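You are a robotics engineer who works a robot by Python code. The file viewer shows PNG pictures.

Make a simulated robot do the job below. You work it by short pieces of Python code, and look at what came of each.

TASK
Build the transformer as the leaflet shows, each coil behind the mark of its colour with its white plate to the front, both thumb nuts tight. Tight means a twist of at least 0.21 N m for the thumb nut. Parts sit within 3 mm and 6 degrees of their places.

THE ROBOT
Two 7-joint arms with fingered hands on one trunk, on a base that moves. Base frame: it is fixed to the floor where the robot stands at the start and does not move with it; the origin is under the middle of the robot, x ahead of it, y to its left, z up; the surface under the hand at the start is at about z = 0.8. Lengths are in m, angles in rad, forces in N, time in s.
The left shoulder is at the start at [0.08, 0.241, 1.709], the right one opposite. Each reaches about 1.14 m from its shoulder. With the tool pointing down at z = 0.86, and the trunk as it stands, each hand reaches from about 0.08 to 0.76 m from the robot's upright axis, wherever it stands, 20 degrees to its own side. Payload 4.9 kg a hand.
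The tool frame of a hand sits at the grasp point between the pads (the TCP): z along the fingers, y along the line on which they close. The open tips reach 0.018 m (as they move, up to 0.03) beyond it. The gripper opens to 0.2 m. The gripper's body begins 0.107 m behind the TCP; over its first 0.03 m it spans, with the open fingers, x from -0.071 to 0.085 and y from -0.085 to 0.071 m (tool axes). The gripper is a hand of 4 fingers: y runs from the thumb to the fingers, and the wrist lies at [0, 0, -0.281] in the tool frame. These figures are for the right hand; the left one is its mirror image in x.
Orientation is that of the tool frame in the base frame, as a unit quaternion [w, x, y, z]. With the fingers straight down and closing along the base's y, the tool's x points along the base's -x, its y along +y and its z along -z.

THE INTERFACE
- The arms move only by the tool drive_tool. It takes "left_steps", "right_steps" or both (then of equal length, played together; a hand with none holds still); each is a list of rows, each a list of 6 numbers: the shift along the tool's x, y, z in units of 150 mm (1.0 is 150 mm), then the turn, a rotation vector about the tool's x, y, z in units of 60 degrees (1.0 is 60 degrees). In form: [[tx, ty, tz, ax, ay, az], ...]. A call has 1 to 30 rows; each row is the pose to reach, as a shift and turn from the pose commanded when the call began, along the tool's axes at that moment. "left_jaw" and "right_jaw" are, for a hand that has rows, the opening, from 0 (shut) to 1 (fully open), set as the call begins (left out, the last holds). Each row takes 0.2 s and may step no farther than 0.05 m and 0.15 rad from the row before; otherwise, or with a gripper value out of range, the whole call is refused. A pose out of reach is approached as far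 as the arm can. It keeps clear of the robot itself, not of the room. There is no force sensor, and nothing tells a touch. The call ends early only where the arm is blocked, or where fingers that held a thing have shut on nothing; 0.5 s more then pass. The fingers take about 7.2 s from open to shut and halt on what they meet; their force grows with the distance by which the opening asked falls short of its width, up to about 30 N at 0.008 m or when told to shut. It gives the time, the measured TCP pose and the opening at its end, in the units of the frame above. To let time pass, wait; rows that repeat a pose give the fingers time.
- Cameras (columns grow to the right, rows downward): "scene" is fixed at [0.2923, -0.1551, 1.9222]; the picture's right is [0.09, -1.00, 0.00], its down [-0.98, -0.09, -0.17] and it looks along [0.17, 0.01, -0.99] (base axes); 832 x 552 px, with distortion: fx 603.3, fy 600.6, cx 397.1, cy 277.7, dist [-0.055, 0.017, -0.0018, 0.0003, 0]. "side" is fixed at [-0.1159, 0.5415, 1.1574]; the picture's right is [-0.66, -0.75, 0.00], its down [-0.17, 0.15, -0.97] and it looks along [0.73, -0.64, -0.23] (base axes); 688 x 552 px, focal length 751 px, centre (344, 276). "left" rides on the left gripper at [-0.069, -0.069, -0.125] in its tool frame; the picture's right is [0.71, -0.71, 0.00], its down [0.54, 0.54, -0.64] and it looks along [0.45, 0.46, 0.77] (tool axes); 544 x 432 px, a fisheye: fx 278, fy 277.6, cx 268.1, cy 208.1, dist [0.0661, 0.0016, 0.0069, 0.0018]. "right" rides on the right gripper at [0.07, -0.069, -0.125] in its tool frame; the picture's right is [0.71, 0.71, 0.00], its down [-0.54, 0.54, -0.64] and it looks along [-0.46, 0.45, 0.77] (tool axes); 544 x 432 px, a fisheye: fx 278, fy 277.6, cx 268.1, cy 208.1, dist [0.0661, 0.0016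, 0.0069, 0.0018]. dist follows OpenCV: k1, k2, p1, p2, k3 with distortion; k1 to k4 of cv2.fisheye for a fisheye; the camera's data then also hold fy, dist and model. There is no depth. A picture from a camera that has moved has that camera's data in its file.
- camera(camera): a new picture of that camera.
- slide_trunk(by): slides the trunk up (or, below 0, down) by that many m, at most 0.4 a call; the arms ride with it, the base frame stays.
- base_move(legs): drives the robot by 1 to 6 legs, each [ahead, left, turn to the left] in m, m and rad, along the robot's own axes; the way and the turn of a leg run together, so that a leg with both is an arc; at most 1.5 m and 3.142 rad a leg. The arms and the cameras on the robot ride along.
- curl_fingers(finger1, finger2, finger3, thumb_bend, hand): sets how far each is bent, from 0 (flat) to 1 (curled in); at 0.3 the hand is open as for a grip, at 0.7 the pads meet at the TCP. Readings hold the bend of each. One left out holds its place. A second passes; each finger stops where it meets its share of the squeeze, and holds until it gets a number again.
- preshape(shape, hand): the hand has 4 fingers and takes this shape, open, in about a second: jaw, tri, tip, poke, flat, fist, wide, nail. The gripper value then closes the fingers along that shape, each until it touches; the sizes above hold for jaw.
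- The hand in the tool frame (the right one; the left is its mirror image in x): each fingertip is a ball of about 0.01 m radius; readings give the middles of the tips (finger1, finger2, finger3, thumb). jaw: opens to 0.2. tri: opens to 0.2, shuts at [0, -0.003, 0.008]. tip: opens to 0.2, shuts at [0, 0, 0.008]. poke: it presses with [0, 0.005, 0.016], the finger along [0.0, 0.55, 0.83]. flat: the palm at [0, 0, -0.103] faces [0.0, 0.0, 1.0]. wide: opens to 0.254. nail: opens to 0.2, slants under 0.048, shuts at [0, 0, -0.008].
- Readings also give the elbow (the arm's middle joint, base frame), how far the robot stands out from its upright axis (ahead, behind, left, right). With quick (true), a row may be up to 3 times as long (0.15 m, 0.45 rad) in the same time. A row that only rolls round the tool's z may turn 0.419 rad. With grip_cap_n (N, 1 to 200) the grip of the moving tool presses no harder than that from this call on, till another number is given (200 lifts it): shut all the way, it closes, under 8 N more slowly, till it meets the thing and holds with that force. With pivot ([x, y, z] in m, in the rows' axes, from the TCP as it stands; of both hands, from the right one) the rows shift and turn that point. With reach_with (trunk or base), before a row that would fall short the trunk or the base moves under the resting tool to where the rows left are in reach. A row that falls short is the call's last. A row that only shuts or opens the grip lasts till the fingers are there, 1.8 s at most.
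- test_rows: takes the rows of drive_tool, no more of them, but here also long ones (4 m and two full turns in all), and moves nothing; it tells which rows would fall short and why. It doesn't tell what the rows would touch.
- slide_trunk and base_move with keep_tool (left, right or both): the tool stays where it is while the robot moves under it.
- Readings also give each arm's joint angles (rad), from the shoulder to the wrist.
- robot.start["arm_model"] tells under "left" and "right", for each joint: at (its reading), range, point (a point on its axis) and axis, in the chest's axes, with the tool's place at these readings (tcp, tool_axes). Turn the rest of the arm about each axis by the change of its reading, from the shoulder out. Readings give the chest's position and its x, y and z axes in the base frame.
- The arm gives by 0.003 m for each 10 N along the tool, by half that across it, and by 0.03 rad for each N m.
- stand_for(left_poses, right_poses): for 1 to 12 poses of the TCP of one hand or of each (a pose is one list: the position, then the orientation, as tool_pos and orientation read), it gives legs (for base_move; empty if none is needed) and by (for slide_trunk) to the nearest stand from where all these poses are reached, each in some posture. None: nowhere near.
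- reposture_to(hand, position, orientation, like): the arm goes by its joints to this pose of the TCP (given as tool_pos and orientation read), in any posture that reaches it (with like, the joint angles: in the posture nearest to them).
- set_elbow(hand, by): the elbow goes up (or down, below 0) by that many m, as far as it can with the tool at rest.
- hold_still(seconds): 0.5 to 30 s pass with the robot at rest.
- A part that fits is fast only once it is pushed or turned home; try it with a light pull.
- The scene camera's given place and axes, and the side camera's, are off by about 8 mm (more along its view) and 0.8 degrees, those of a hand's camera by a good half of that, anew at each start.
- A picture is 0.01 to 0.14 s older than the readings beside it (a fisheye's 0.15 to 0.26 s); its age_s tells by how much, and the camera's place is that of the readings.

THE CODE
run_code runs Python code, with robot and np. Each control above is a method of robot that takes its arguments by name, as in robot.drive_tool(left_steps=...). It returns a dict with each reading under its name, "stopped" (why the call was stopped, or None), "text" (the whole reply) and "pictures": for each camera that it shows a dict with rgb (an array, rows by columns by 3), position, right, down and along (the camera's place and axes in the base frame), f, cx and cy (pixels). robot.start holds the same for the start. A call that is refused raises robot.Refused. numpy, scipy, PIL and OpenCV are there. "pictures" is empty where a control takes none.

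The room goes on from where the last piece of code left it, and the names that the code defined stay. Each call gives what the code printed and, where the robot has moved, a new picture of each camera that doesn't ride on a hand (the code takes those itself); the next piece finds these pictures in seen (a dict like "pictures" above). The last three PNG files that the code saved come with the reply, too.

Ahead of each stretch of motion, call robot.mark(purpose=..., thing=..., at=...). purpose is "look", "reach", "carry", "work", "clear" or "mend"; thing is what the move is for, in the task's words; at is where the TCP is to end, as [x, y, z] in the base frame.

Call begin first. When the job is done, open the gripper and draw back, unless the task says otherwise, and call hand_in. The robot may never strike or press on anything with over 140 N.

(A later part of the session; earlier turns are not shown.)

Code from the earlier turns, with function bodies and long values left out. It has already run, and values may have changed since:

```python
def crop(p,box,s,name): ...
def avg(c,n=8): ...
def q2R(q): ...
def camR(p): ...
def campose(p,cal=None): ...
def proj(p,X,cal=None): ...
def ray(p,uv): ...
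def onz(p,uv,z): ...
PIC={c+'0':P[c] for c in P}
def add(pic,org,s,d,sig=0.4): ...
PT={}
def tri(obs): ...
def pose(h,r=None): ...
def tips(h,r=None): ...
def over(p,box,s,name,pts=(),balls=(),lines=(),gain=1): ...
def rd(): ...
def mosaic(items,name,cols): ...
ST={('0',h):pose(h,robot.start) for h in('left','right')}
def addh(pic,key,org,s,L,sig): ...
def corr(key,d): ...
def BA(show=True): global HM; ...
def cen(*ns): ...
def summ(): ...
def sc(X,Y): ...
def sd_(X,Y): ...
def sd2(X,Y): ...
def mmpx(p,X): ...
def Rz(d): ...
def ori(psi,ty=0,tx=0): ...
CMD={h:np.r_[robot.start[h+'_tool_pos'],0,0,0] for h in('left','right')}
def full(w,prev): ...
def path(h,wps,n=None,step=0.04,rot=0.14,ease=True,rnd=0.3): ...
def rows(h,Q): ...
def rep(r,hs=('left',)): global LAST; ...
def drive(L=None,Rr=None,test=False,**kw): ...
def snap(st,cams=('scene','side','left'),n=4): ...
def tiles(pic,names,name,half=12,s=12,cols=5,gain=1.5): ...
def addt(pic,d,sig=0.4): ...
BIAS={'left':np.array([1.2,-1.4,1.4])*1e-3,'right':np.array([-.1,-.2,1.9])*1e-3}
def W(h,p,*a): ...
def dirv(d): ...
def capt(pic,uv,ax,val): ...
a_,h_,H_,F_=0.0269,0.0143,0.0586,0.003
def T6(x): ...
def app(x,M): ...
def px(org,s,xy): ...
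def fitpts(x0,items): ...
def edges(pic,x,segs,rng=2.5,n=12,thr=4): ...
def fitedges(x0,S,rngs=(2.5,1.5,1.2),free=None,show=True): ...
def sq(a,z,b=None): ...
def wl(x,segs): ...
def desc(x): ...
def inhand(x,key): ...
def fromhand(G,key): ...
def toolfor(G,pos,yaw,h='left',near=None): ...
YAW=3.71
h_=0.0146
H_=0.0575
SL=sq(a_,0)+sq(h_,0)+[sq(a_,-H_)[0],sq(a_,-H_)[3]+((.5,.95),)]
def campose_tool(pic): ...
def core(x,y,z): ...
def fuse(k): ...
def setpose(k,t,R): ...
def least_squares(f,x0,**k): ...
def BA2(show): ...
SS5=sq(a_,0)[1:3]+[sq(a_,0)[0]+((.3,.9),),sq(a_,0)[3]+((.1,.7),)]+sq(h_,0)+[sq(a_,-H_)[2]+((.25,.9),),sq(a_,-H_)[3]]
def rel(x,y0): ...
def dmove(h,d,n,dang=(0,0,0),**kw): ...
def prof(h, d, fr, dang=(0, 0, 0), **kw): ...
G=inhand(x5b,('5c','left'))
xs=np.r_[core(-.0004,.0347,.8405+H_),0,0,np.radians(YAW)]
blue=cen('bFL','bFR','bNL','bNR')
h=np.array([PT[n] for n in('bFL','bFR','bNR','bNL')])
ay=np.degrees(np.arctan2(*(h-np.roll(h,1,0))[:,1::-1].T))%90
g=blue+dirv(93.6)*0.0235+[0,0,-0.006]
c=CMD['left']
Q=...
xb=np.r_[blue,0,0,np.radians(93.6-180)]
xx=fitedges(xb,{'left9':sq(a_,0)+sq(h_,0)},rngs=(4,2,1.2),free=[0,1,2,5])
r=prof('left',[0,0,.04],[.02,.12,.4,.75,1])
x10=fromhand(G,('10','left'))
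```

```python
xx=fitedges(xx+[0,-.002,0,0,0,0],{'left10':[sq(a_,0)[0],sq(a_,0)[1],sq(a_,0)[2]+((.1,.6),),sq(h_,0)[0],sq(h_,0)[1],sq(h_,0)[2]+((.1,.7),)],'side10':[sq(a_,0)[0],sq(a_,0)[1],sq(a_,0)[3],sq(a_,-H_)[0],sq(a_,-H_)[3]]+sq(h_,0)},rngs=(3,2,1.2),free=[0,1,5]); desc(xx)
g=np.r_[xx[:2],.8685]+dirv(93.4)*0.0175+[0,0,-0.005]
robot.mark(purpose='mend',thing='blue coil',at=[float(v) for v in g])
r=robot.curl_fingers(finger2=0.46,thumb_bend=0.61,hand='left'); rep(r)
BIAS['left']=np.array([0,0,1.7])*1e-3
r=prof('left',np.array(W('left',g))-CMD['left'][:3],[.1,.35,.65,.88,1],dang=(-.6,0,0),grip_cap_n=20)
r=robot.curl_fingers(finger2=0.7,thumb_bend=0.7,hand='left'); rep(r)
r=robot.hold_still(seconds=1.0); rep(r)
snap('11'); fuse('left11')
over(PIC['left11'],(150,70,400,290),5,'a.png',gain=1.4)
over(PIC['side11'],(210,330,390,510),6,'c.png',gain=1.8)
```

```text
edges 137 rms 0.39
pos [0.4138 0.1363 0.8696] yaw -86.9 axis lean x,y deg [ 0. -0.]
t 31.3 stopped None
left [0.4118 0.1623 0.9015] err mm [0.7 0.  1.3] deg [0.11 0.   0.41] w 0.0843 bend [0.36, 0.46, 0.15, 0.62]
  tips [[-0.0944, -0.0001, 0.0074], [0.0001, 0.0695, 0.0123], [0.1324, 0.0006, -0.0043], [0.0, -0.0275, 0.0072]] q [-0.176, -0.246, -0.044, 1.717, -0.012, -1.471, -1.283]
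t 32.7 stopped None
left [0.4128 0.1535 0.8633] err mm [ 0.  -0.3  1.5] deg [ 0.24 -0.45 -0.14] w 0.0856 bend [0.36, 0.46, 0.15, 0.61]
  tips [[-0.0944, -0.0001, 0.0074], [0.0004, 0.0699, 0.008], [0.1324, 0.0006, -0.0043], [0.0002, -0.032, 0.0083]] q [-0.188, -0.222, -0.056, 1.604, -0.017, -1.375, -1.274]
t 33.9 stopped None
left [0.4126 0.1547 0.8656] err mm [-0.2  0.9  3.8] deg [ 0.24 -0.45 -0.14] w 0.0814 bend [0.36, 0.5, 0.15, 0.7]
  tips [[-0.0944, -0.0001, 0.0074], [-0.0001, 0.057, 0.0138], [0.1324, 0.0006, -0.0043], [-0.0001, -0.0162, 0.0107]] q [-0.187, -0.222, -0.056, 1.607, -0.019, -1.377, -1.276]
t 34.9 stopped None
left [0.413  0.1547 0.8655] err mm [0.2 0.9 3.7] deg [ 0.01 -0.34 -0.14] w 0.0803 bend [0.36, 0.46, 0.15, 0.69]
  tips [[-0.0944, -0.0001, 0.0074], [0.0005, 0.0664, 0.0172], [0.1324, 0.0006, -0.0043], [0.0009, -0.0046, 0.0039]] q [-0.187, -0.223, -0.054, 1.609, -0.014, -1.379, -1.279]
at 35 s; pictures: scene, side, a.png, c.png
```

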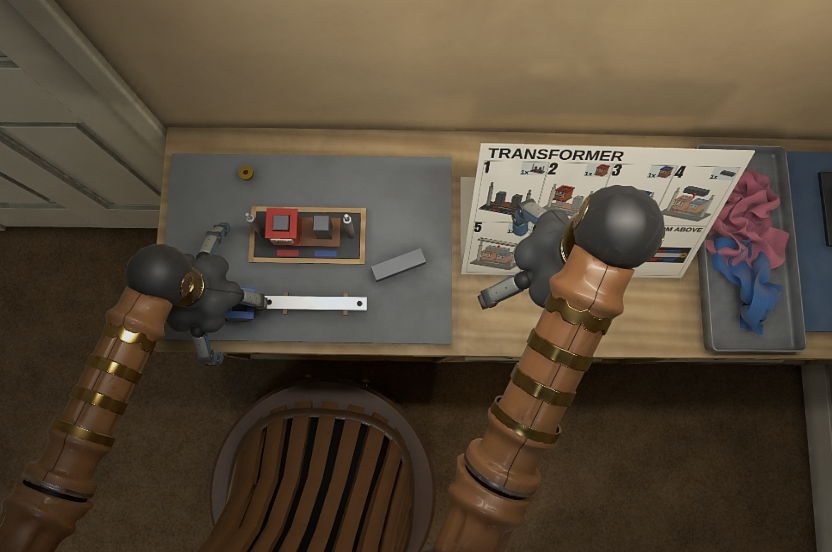

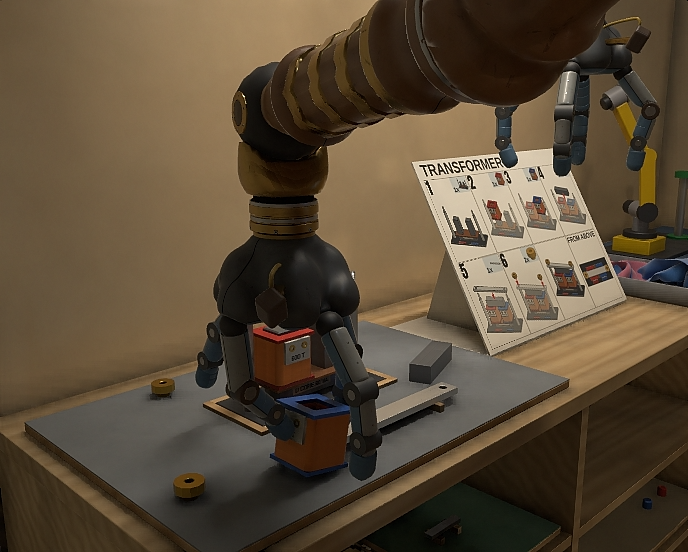

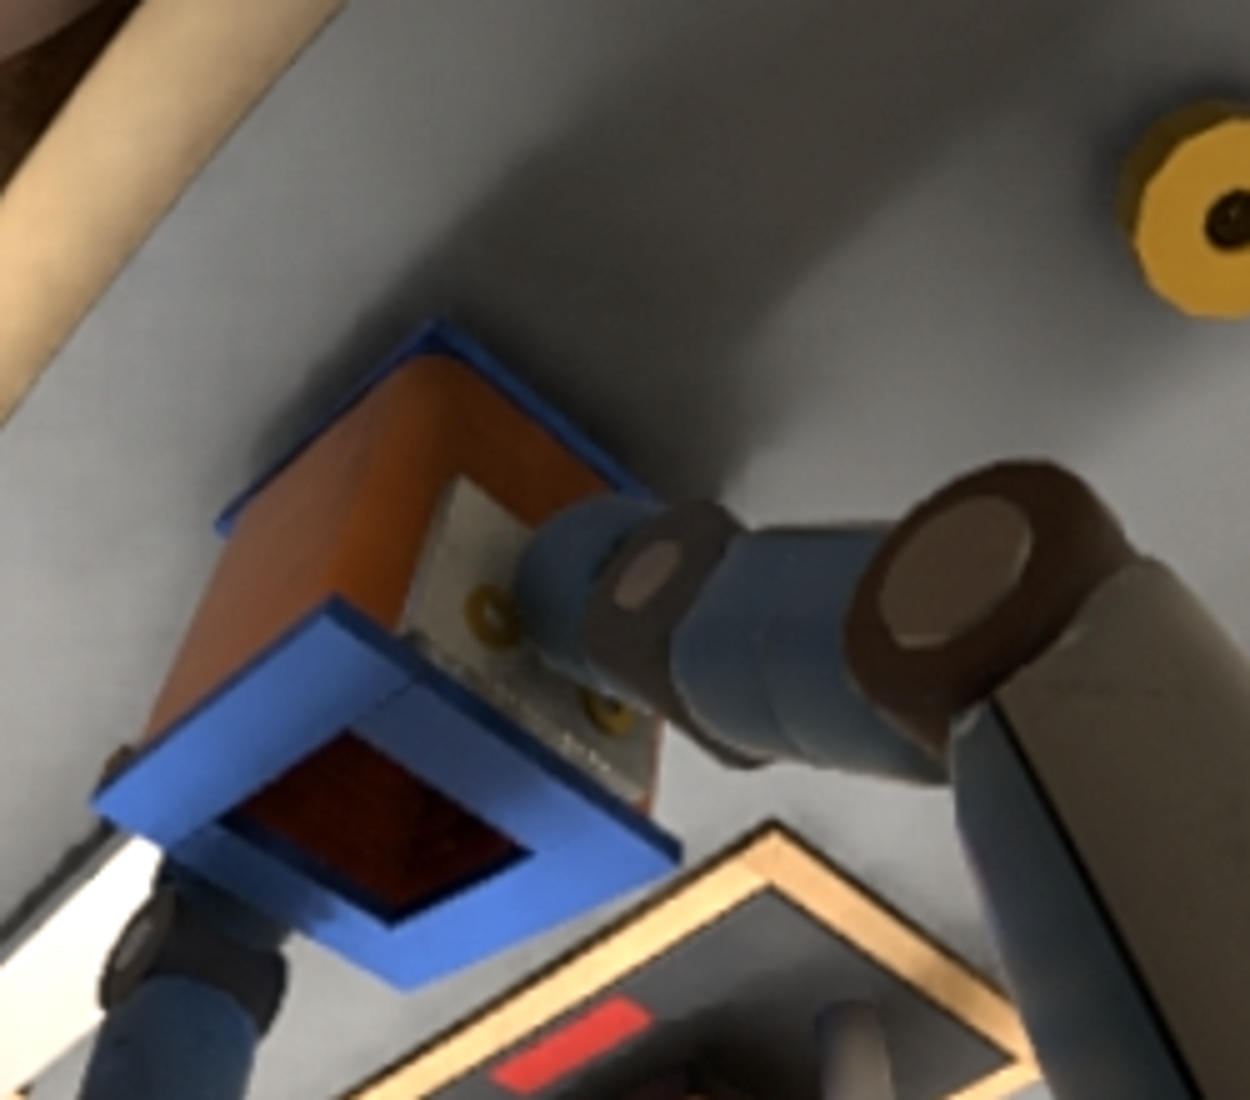

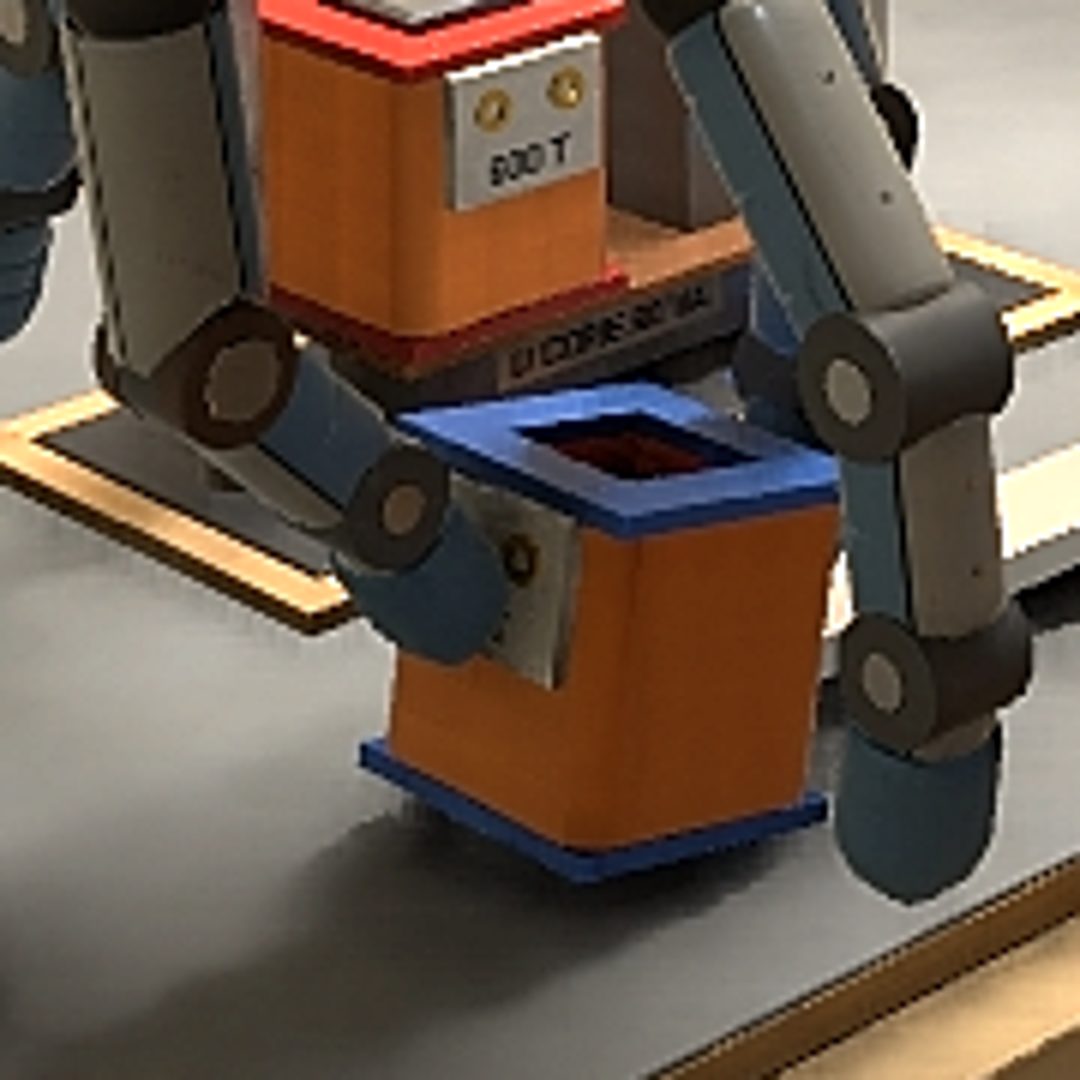

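```python
robot.mark(purpose='carry',thing='blue coil',at=[0.528,-0.016,0.888])
r=prof('left',[0,0.003,.045],[.1,.4,.78,1])
snap('12'); fuse('left12')
def guess(pic,uvs,x0):
    return fitpts(x0,[(pic,[(-a_,-a_,0),(a_,-a_,0),(a_,a_,0),(-a_,a_,0),(-a_,-a_,-H_)],px((150,70),5,uvs))])
x12=guess('left12',[(328,614),(92,806),(408,991),(681,864),(437,318)],fromhand(G,('12','left')))
over(PIC['left12'],(150,70,400,290),5,'a.png',gain=1.4,lines=wl(x12,SL))
over(PIC['side12'],(210,290,390,470),6,'c.png',gain=1.8,lines=wl(x12,SL))
```

```text
t 36.1 stopped None
left [0.4127 0.1535 0.9075] err mm [-0.1 -3.3  0.7] deg [ 0.24 -0.34 -0.14] w 0.0807 bend [0.36, 0.5, 0.15, 0.7]
  tips [[-0.0944, -0.0001, 0.0074], [0.0002, 0.0566, 0.0168], [0.1324, 0.0006, -0.0043], [0.0, -0.0114, 0.0089]] q [-0.188, -0.246, -0.052, 1.733, -0.017, -1.482, -1.281]
pt res 0.14
at 36 s; pictures: scene, side, a.png, c.png
```

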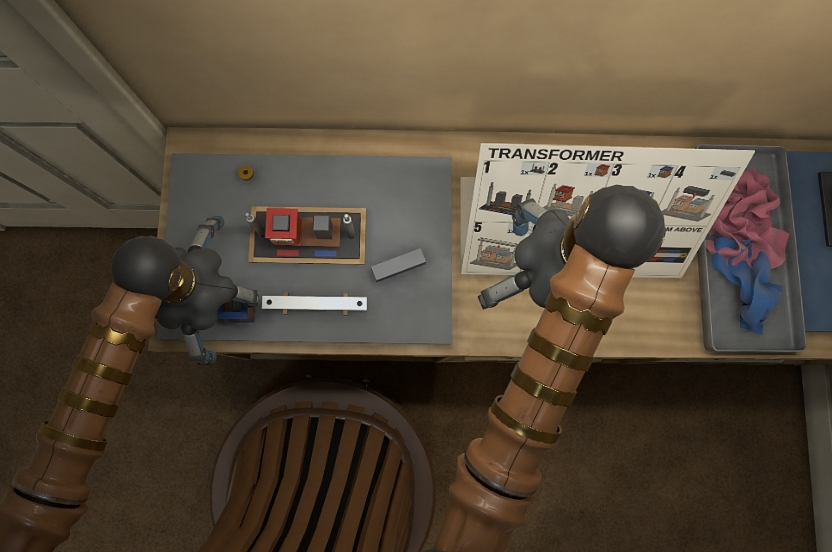

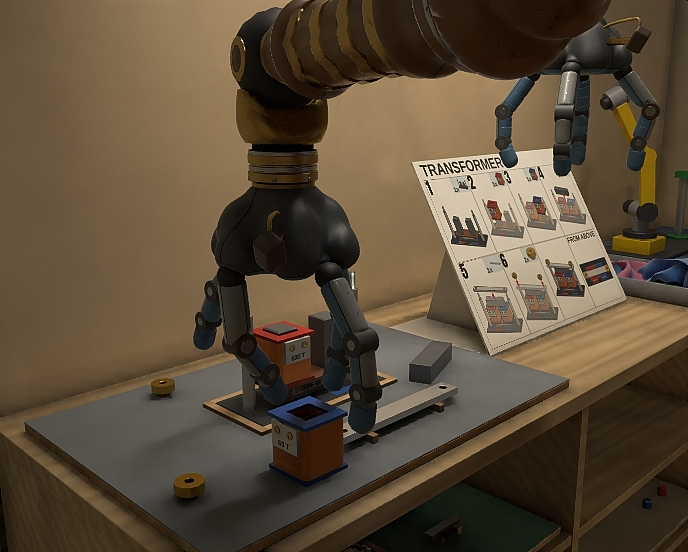

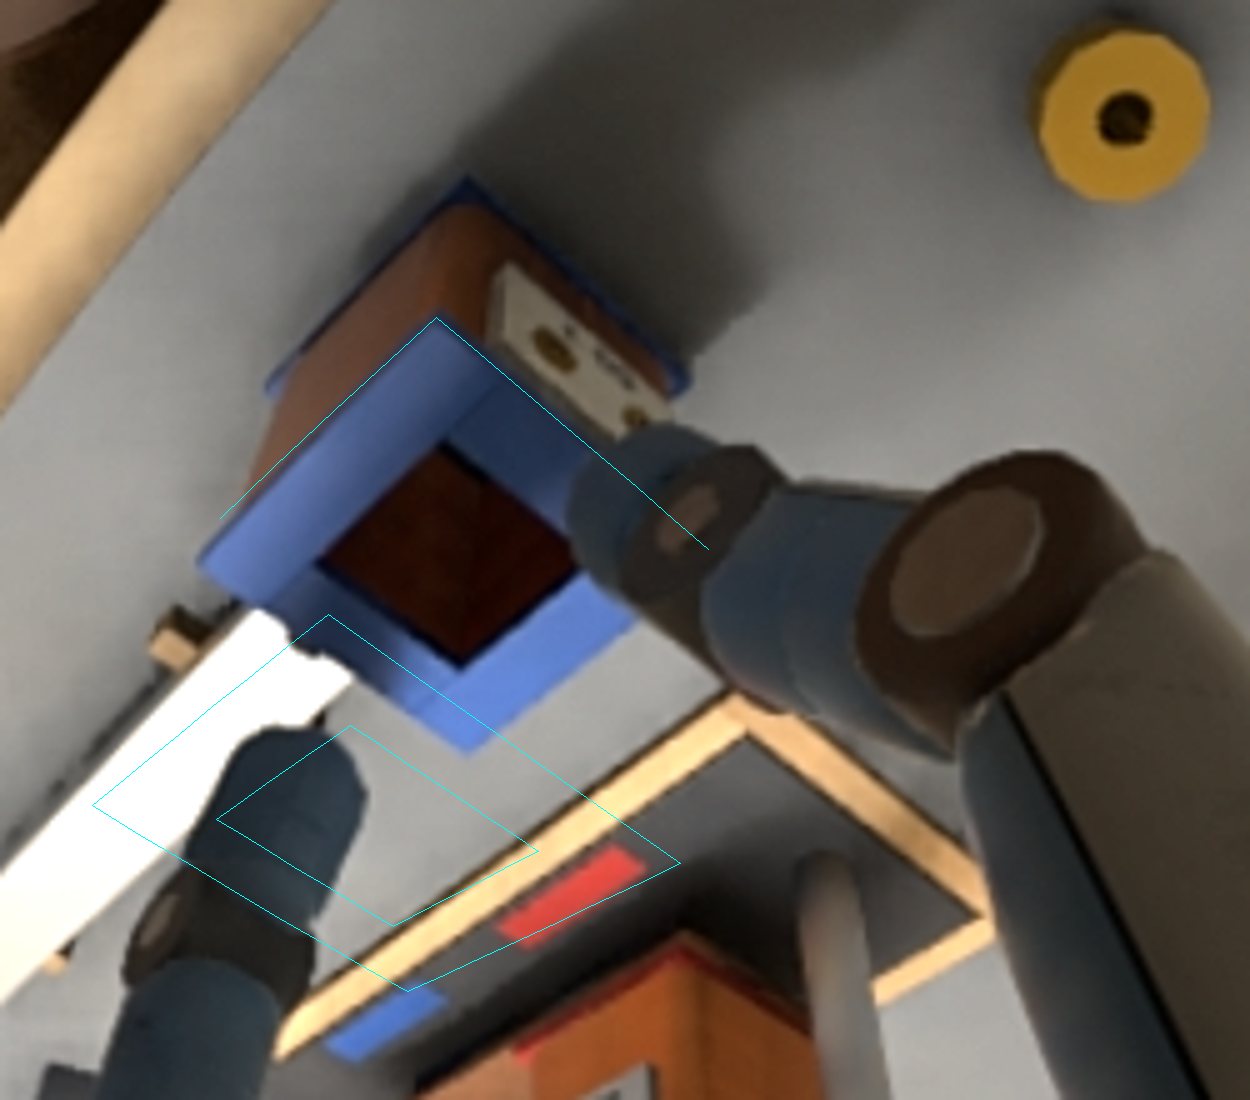

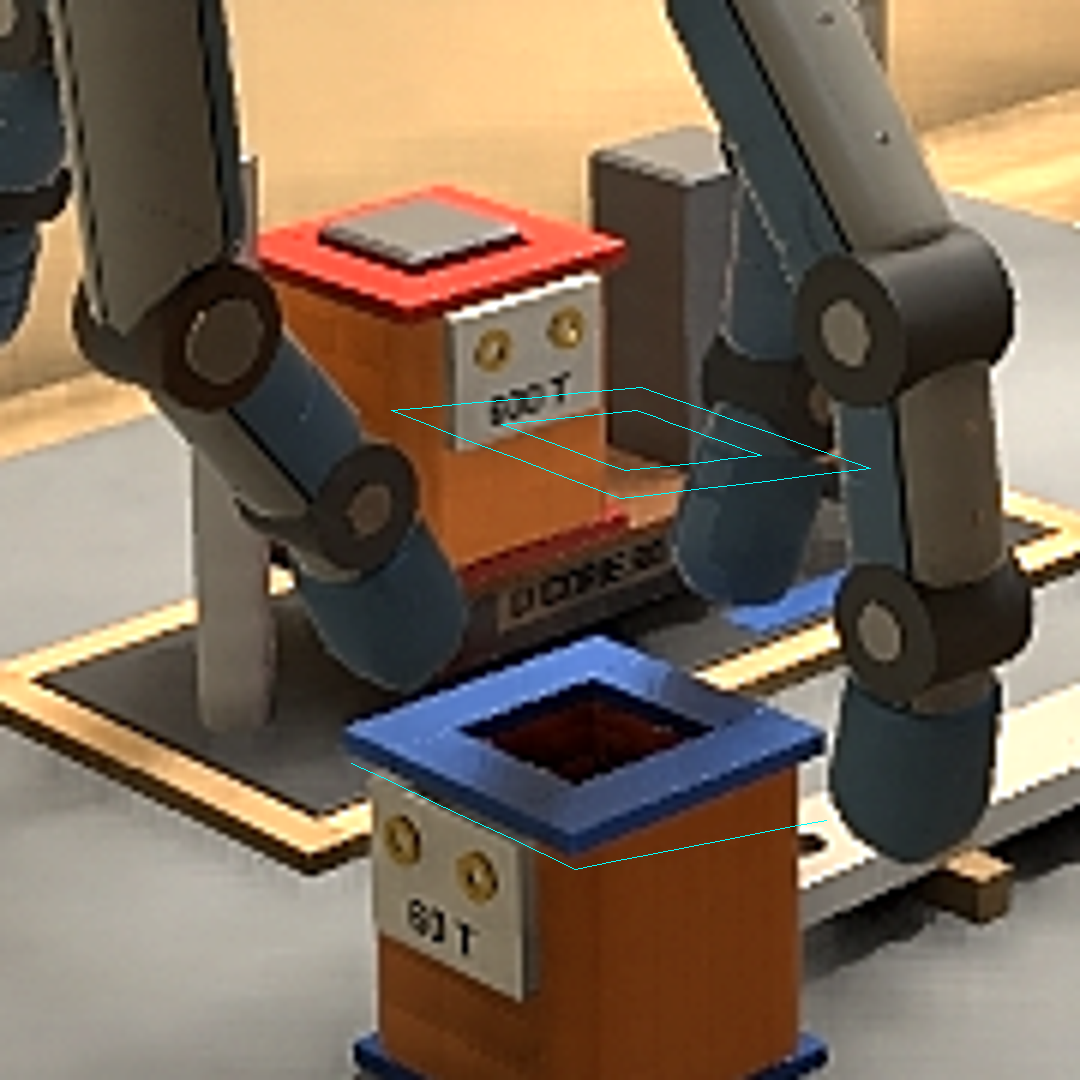

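```python
xx=fitedges(xx+[-.001,-.004,0,0,0,0],{'left12':[sq(a_,0)[0],sq(a_,0)[1],sq(a_,0)[2]+((.1,.6),),sq(h_,0)[0],sq(h_,0)[1],sq(h_,0)[2]+((.1,.7),)],'side12':[sq(a_,0)[0],sq(a_,0)[1],sq(a_,0)[3],sq(a_,-H_)[0],sq(a_,-H_)[3]]+sq(h_,0)},rngs=(3,3,2,1.2),free=[0,1,5]); desc(xx)
robot.mark(purpose='mend',thing='blue coil',at=[float(xx[0]),float(xx[1]),0.862])
r=robot.preshape(shape='tip',hand='left'); rep(r); print(r['text'])
snap('13'); fuse('left13')
over(PIC['left13'],(0,0,544,432),2.5,'a.png',gain=1.4,lines=wl(xx,SL))
```

```text
edges 173 rms 0.51
pos [0.4123 0.1319 0.8696] yaw -87.08 axis lean x,y deg [ 0. -0.]
t 37.0 stopped None
left [0.4125 0.1535 0.9079] err mm [-0.3 -3.3  1.1] deg [ 0.24 -0.34 -0.14] w 0.1913 bend [0.0, 0.3, 0.0, 0.32]
  tips [[-0.141, 0.0006, -0.0092], [-0.0004, 0.109, 0.0098], [0.1456, -0.0004, -0.0133], [-0.0003, -0.1059, 0.0106]] q [-0.188, -0.246, -0.052, 1.735, -0.017, -1.482, -1.281]
clock: 37.0
left_tool_pos: [0.4125, 0.1535, 0.9079]
left_orientation: [-0.002, 1.0, 0.025, 0.003]
left_width: 0.1913
left_shape: tip
left_bend: [0.0, 0.3, 0.0, 0.32]
left_fingertips: [[-0.141, 0.0006, -0.0092], [-0.0004, 0.109, 0.0098], [0.1456, -0.0004, -0.0133], [-0.0003, -0.1059, 0.0106]]
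left_joint angles: [-0.188, -0.246, -0.052, 1.735, -0.017, -1.482, -1.281]
left_elbow: [0.0127, 0.2527, 1.2636]
right_tool_pos: [0.4594, -0.3589, 1.0797]
right_orientation: [0.0, 0.532, 0.847, 0.001]
right_width: 0.1388
right_shape: jaw
right_bend: [0.42, 0.42, 0.42, 0.43]
right_fingertips: [[0.0792, 0.0003, 0.0081], [0.0004, 0.0795, 0.0087], [-0.0789, -0.001, 0.0076], [0.0, -0.08, 0.0081]]
right_joint angles: [0.538, -0.113, -0.213, 2.032, -0.023, -1.918, -0.782]
right_elbow: [0.0778, -0.23, 1.2572]
trunk travel left (down, up): [-0.727, 0.113]
robot x, y, heading: [-0.0008, 0.0004, -0.005]
stands out: [0.571, 0.3, 0.332, 0.462]
chest position: [0.0039, -0.0007, 1.7088]
chest axes: [[1.0, 0.0, -0.0019], [0.0, 1.0, 0.0003], [0.0019, -0.0003, 1.0]]
at 37 s; pictures: scene, side, a.png
```

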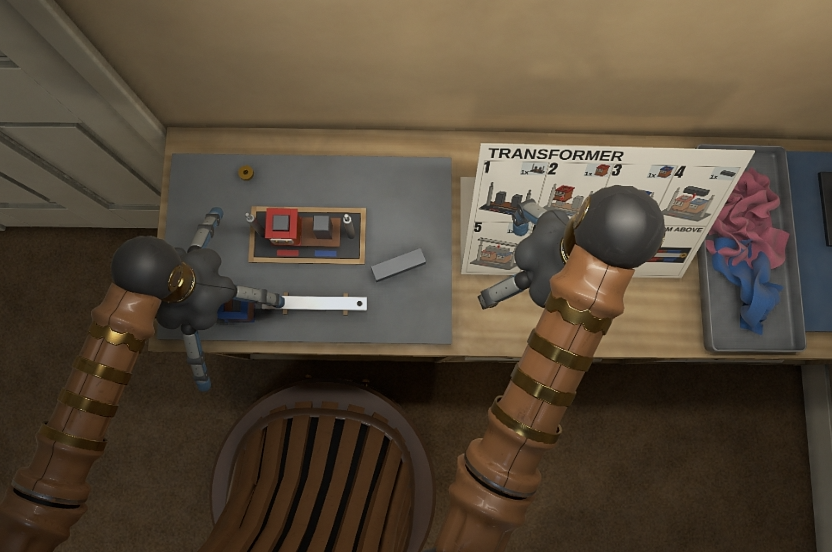

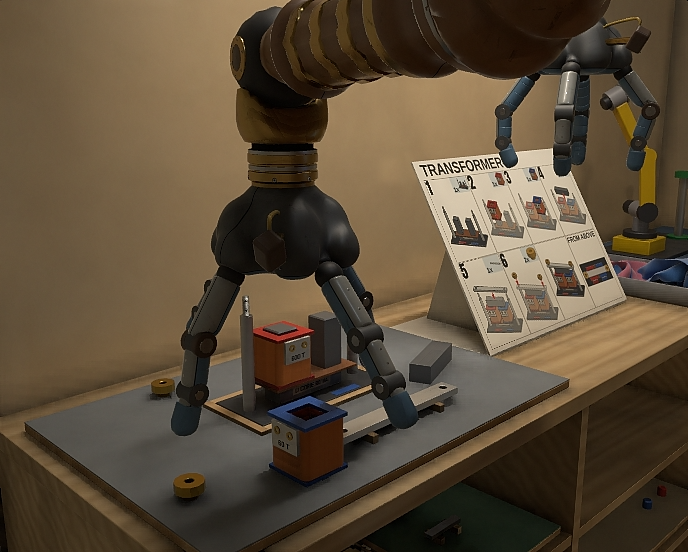

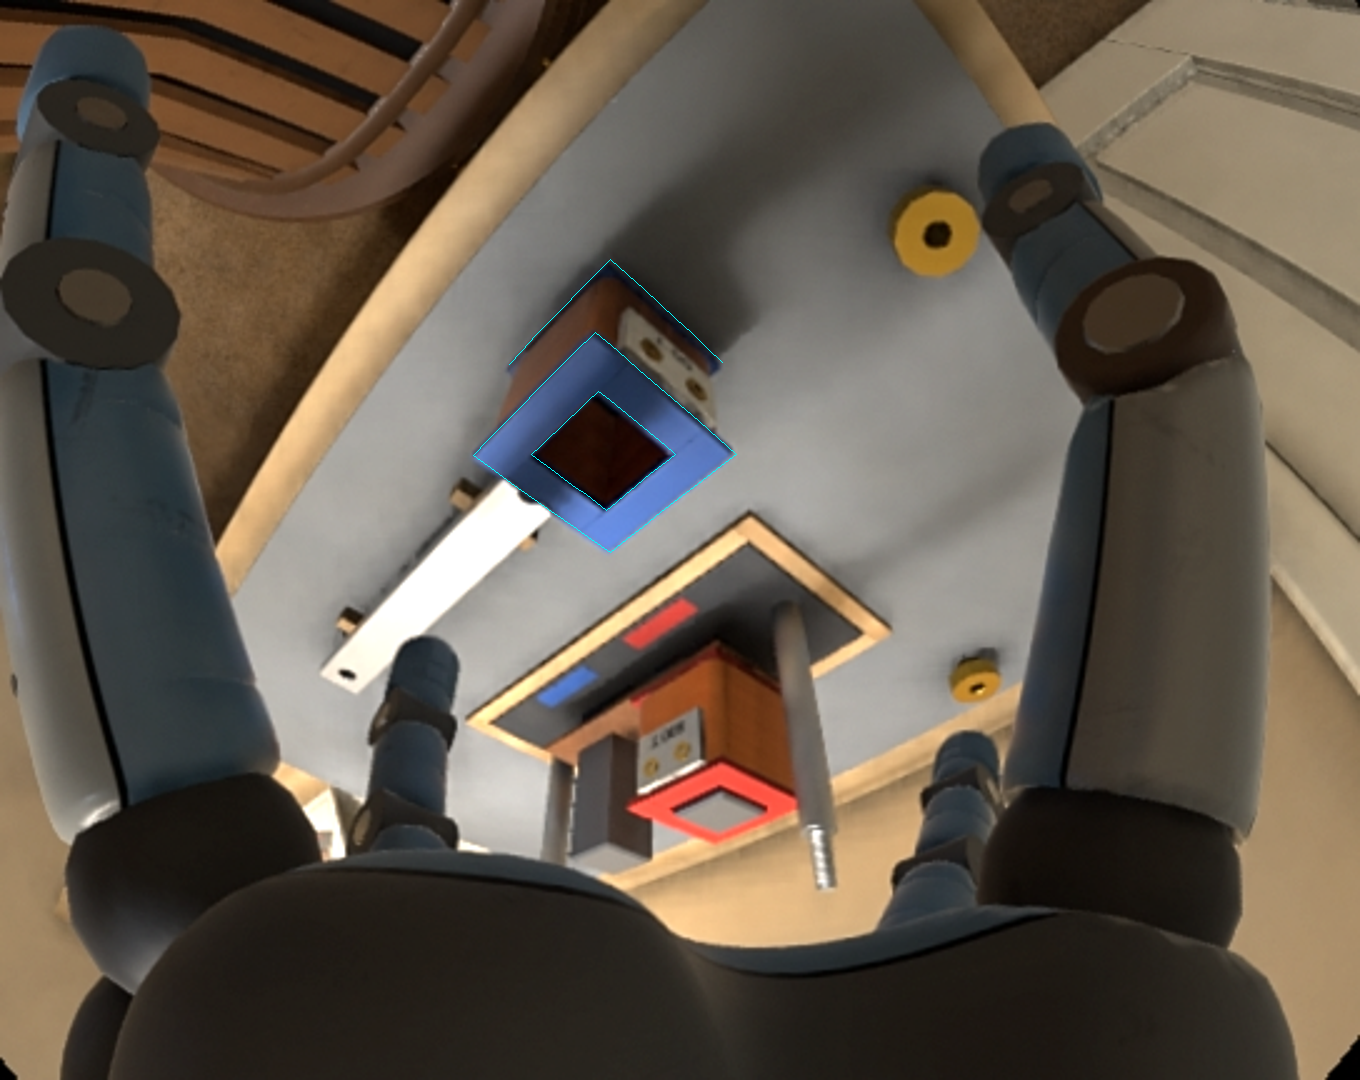

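```python
BIAS['left']=np.array([0,-1.0,1.3])*1e-3
def pinch(h,c,psi,ty=0,tx=0): return W(h,np.array(c)-ori(psi,ty,tx)@[0,0,.008],psi,ty,tx)
gb=pinch('left',[xx[0],xx[1]+.0005,.854],-176.9,27)
fin=pinch('left',core(0,-.035,.8845),-86.3,27)
up=lambda w,d:list(np.array(w)+[0,0,d,0,0,0])
drive(np.array([gb,up(gb,.08),up(fin,.14),up(fin,.09),fin]),test=True)
```

```text
every row is in reach
left fingertips at the last pose, as now bent (base frame): [[0.57, -0.149, 0.836], [0.67, -0.006, 0.885], [0.553, 0.107, 0.97], [0.453, -0.02, 0.883]]
at 37 s; pictures: scene, side
```

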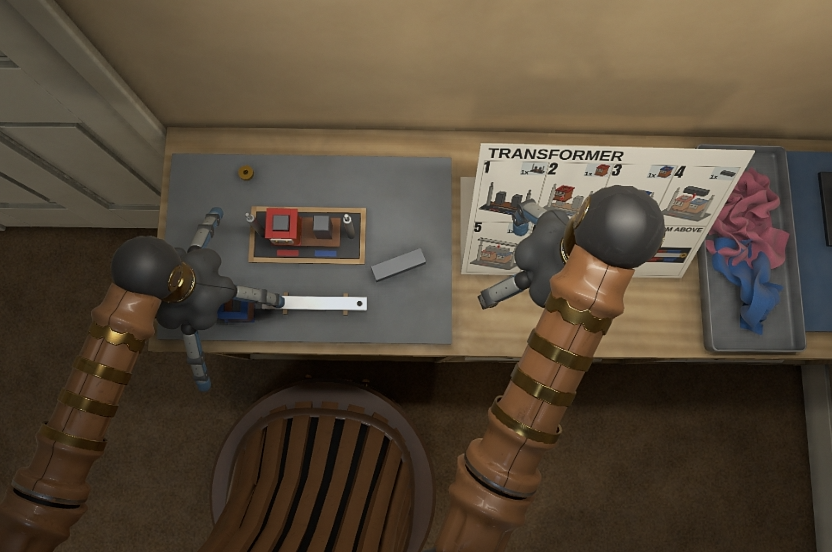

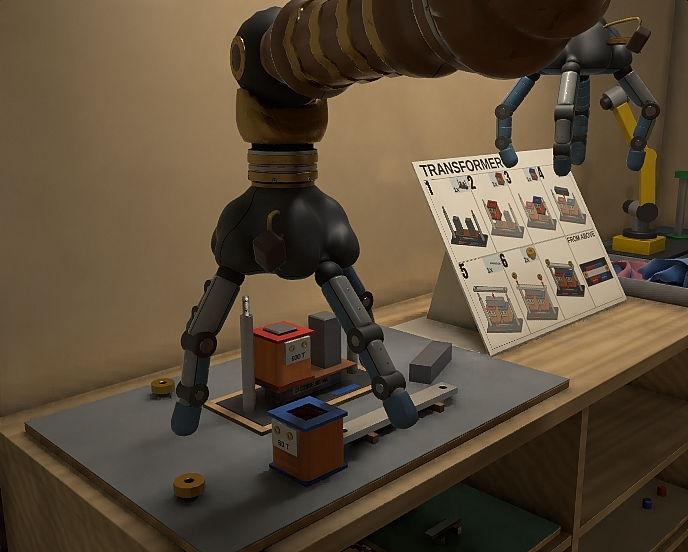

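```python
r=drive(path('left',[gb],n=19),left_jaw=0.36,grip_cap_n=18)
snap('14'); fuse('left14')
x14=fitedges(xx,{'left14':sq(a_,0)+sq(h_,0)},rngs=(4,2,1.2),free=[0,1,2,5]); desc(x14)
T,Q=ST[('14','left')]; print('pinch in coil frame',T6(x14)[1].T@(T+Q@[0,0,.008]-x14[:3]),inhand(x14,('14','left'))[1])
over(PIC['left14'],(0,0,544,432),2.5,'a.png',gain=1.4,lines=wl(x14,SL))
```

```text
t 41.4 stopped None
left [0.4083 0.1326 0.8619] err mm [-0.3 -0.6  2.1] deg [-0.08 -0.19 -0.29] w 0.071 bend [0.0, 0.55, 0.0, 0.56]
  tips [[-0.1466, 0.0, -0.013], [-0.0003, 0.0458, 0.0085], [0.1458, 0.0008, -0.0127], [0.0005, -0.046, 0.0079]] q [-0.182, -0.442, -0.171, 1.669, -0.332, -0.808, -1.023]
edges 96 rms 0.19
pos [0.4129 0.134  0.8696] yaw -86.53 axis lean x,y deg [ 0. -0.]
pinch in coil frame [ 0.0009 -0.0014 -0.0148] [[ 0.0099  0.8891  0.4576]
 [ 0.9999 -0.0118  0.0013]
 [ 0.0066  0.4575 -0.8892]]
at 41 s; pictures: scene, side, a.png
```

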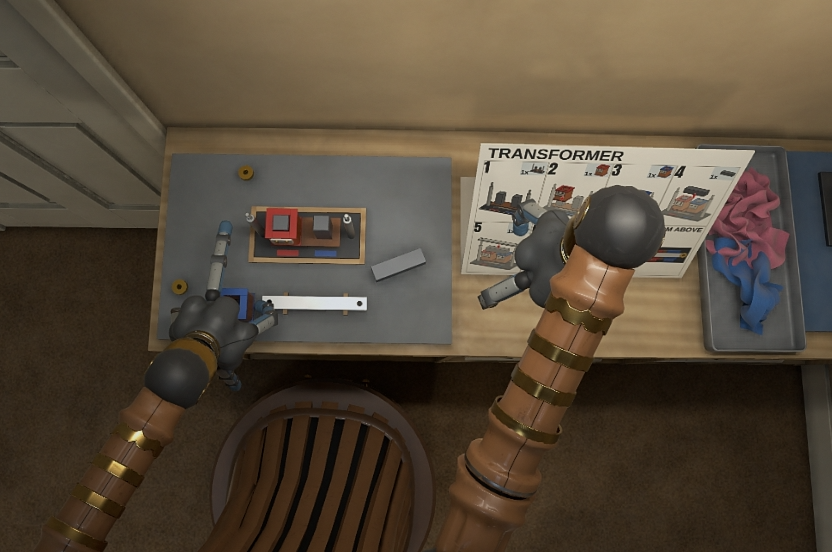

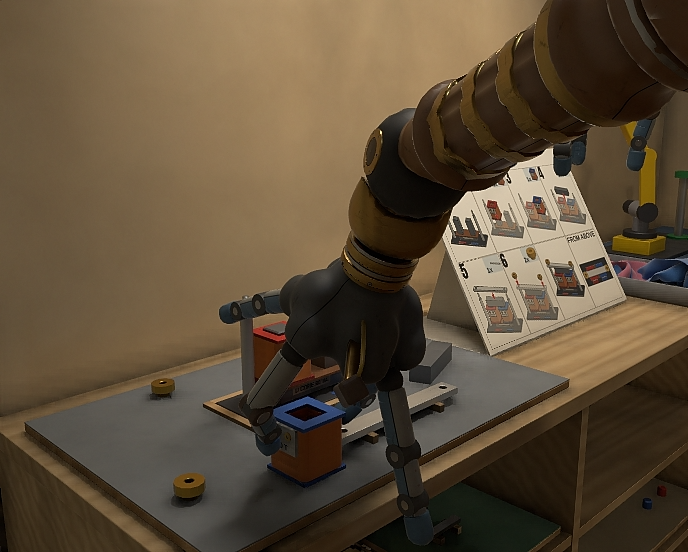

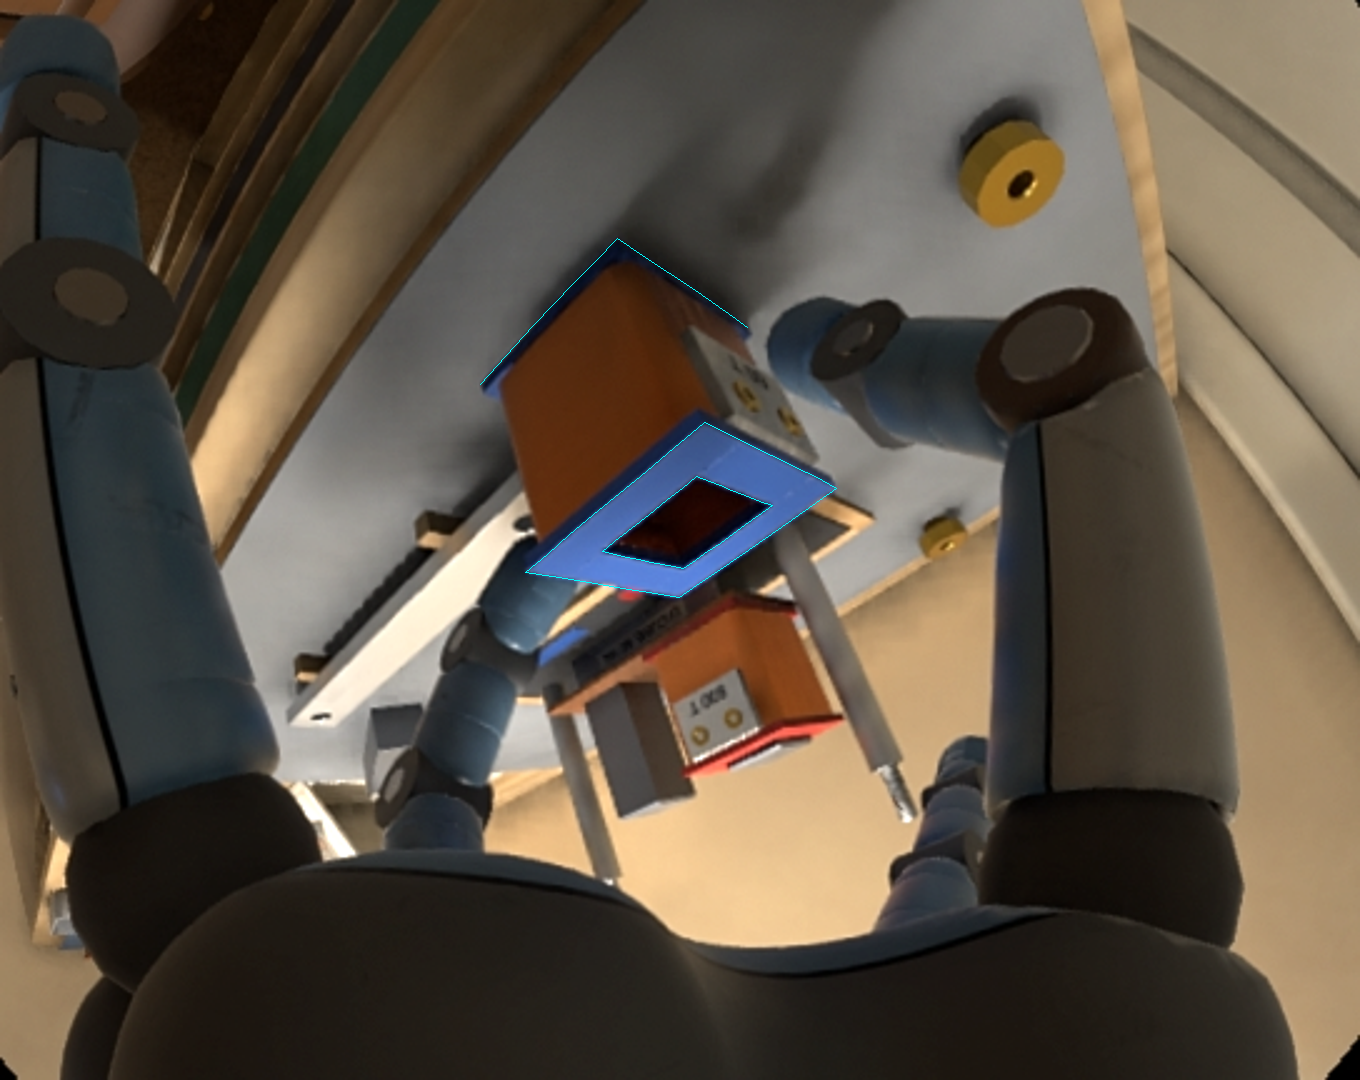

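```python
def grip(h,v,**kw):
    Q=np.array([CMD[h]]); kw[h+'_jaw']=v
    return drive(Q if h=='left' else None,Q if h=='right' else None,**kw)
r=drive(np.array([CMD['left']+[.001,.001,0,0,0,0]]*8),left_jaw=0)
robot.mark(purpose='carry',thing='blue coil',at=[float(v) for v in fin[:3]])
r=prof('left',[0,0,.04],[.08,.35,.75,1])
snap('15'); fuse('left15')
G=inhand(x14,('14','left')); x15=fromhand(G,('15','left'))
over(PIC['left15'],(150,70,400,290),5,'a.png',gain=1.4,lines=wl(x15,SL))
over(PIC['side15'],(210,310,390,490),6,'c.png',gain=1.8,lines=wl(x15,SL))
```

```text
t 43.4 stopped None
left [0.4091 0.1331 0.8603] err mm [-0.5 -1.1  0.5] deg [-0.08 -0.19 -0.29] w 0.0508 bend [0.18, 0.6, 0.21, 0.59]
  tips [[-0.1256, 0.0002, 0.002], [-0.0001, 0.0343, 0.008], [0.1246, 0.0002, 0.0029], [0.0, -0.0363, 0.0073]] q [-0.182, -0.438, -0.168, 1.663, -0.328, -0.806, -1.026]
t 44.7 stopped None
left [0.4095 0.1331 0.9009] err mm [-0.1 -1.1  1.1] deg [-0.08 -0.19 -0.29] w 0.0508 bend [0.19, 0.6, 0.26, 0.59]
  tips [[-0.1235, 0.0, 0.0024], [-0.0011, 0.0345, 0.0074], [0.1161, -0.0002, 0.0062], [0.0, -0.0363, 0.0073]] q [-0.194, -0.471, -0.161, 1.789, -0.307, -0.894, -1.058]
at 45 s; pictures: scene, side, a.png, c.png
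```

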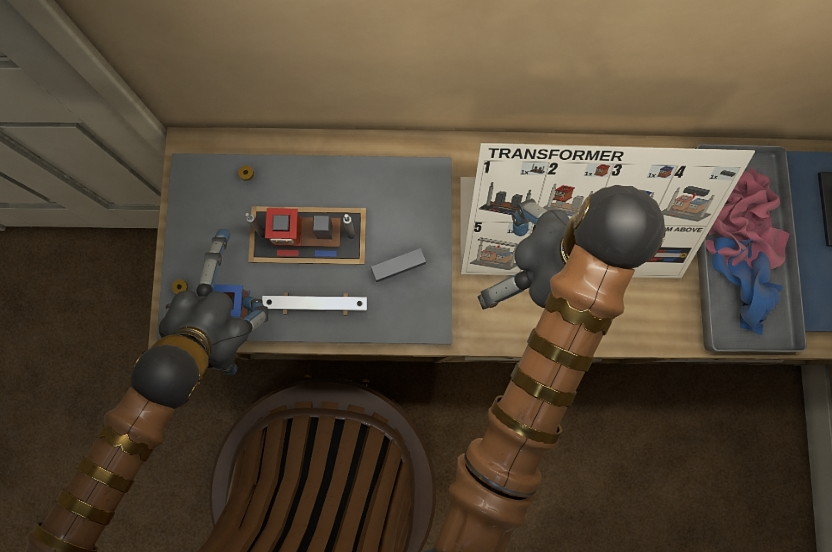

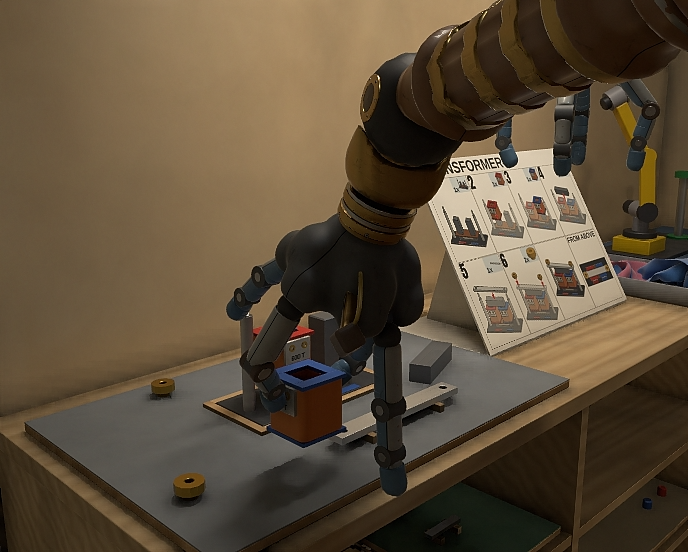

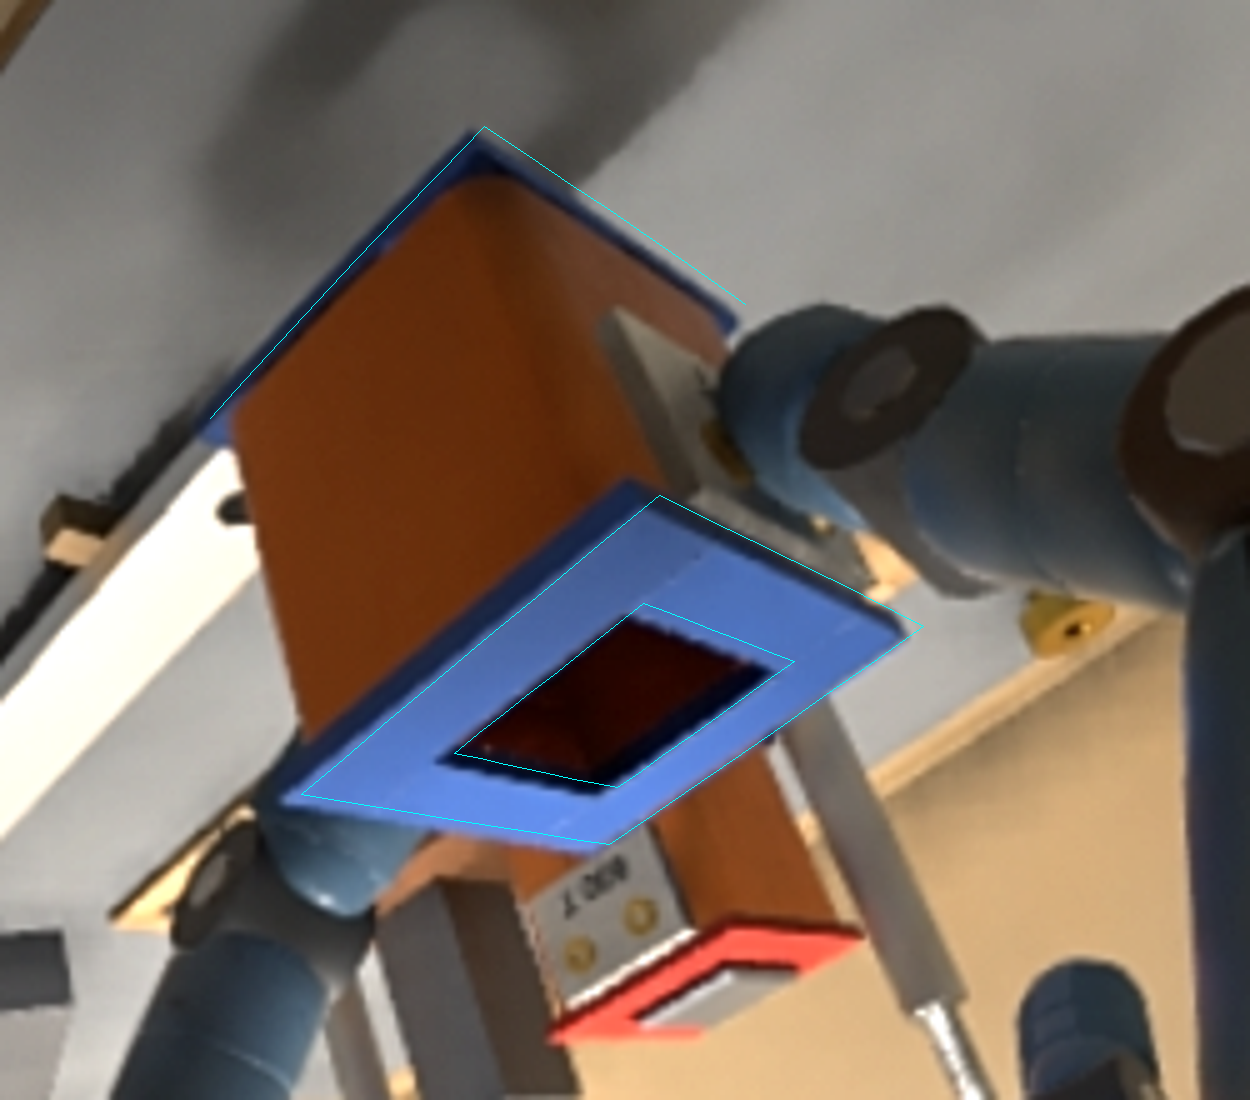

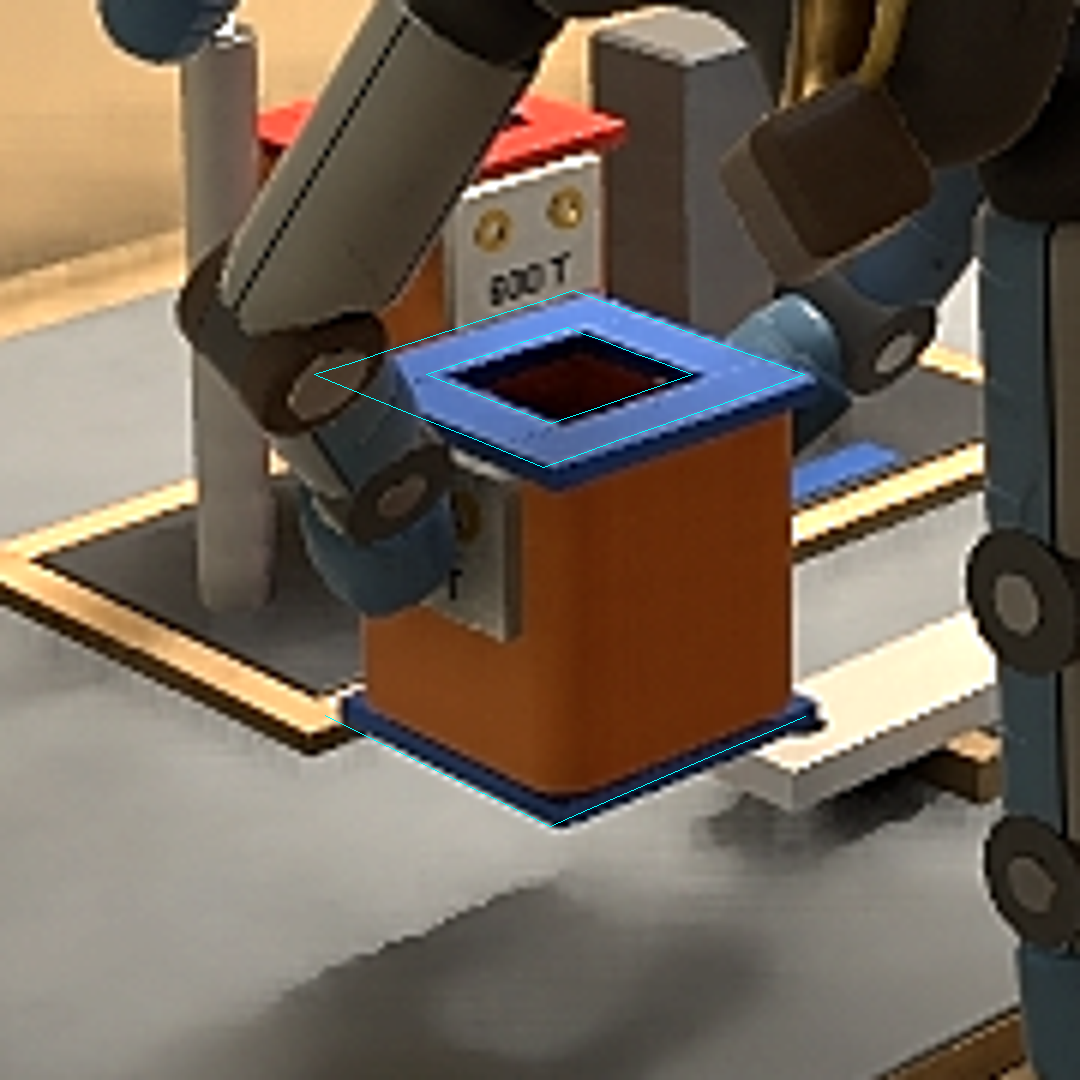

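```python
SLb=sq(a_,0)+sq(h_,0)+[sq(a_,-H_)[0],sq(a_,-H_)[3]]
x15=guess('left15',[(640,501),(280,803),(596,855),(908,636),(475,130)],x15)
x15=fitedges(x15,{'left15':SLb},rngs=(1.5,1.2)); desc(x15)
G=inhand(x15,('15','left'))
BIAS['left']=np.array([0,-1.0,2.0])*1e-3
hv=toolfor(G,core(-.0004,-.0351,0.922+H_),YAW,near=-86); hv[:3]-=BIAS['left']; print(hv)
c=CMD['left']
Q=path('left',[[c[0]+.005,c[1]-.02,1.03,-160,c[4],0],np.r_[hv[0]-.005,hv[1],1.035,hv[3:]],hv],rnd=0.35,step=.035,rot=.12)
print(len(Q))
r=drive(Q)
snap('16'); fuse('left16')
x16=fromhand(G,('16','left'))
over(PIC['left16'],(0,0,544,432),3,'a.png',pts=list(PT.values()),gain=1.4,lines=wl(x16,SLb))
over(PIC['side16'],(190,200,410,440),6,'c.png',gain=1.8,lines=wl(x16,SS5))
```

```text
pt res 0.65
edges 118 rms 0.18
pos [0.4117 0.1327 0.9097] yaw -87.3 axis lean x,y deg [ 0.1  -0.26]
[  0.5605  -0.0153   0.9688 -86.1447  27.3061  -0.3489]
17
t 48.5 stopped None
left [ 0.5616 -0.0159  0.9685] err mm [ 1.1 -0.6 -0.3] deg [ 0.19 -0.08  0.04] w 0.0496 bend [0.19, 0.6, 0.26, 0.6]
  tips [[-0.1238, -0.0002, 0.0039], [0.0, 0.0341, 0.0084], [0.1154, -0.0004, 0.0057], [0.0003, -0.0348, 0.007]] q [-0.3, 0.456, -0.644, 1.037, -0.03, -1.792, 0.908]
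at 48 s; pictures: scene, side, a.png, c.png
```

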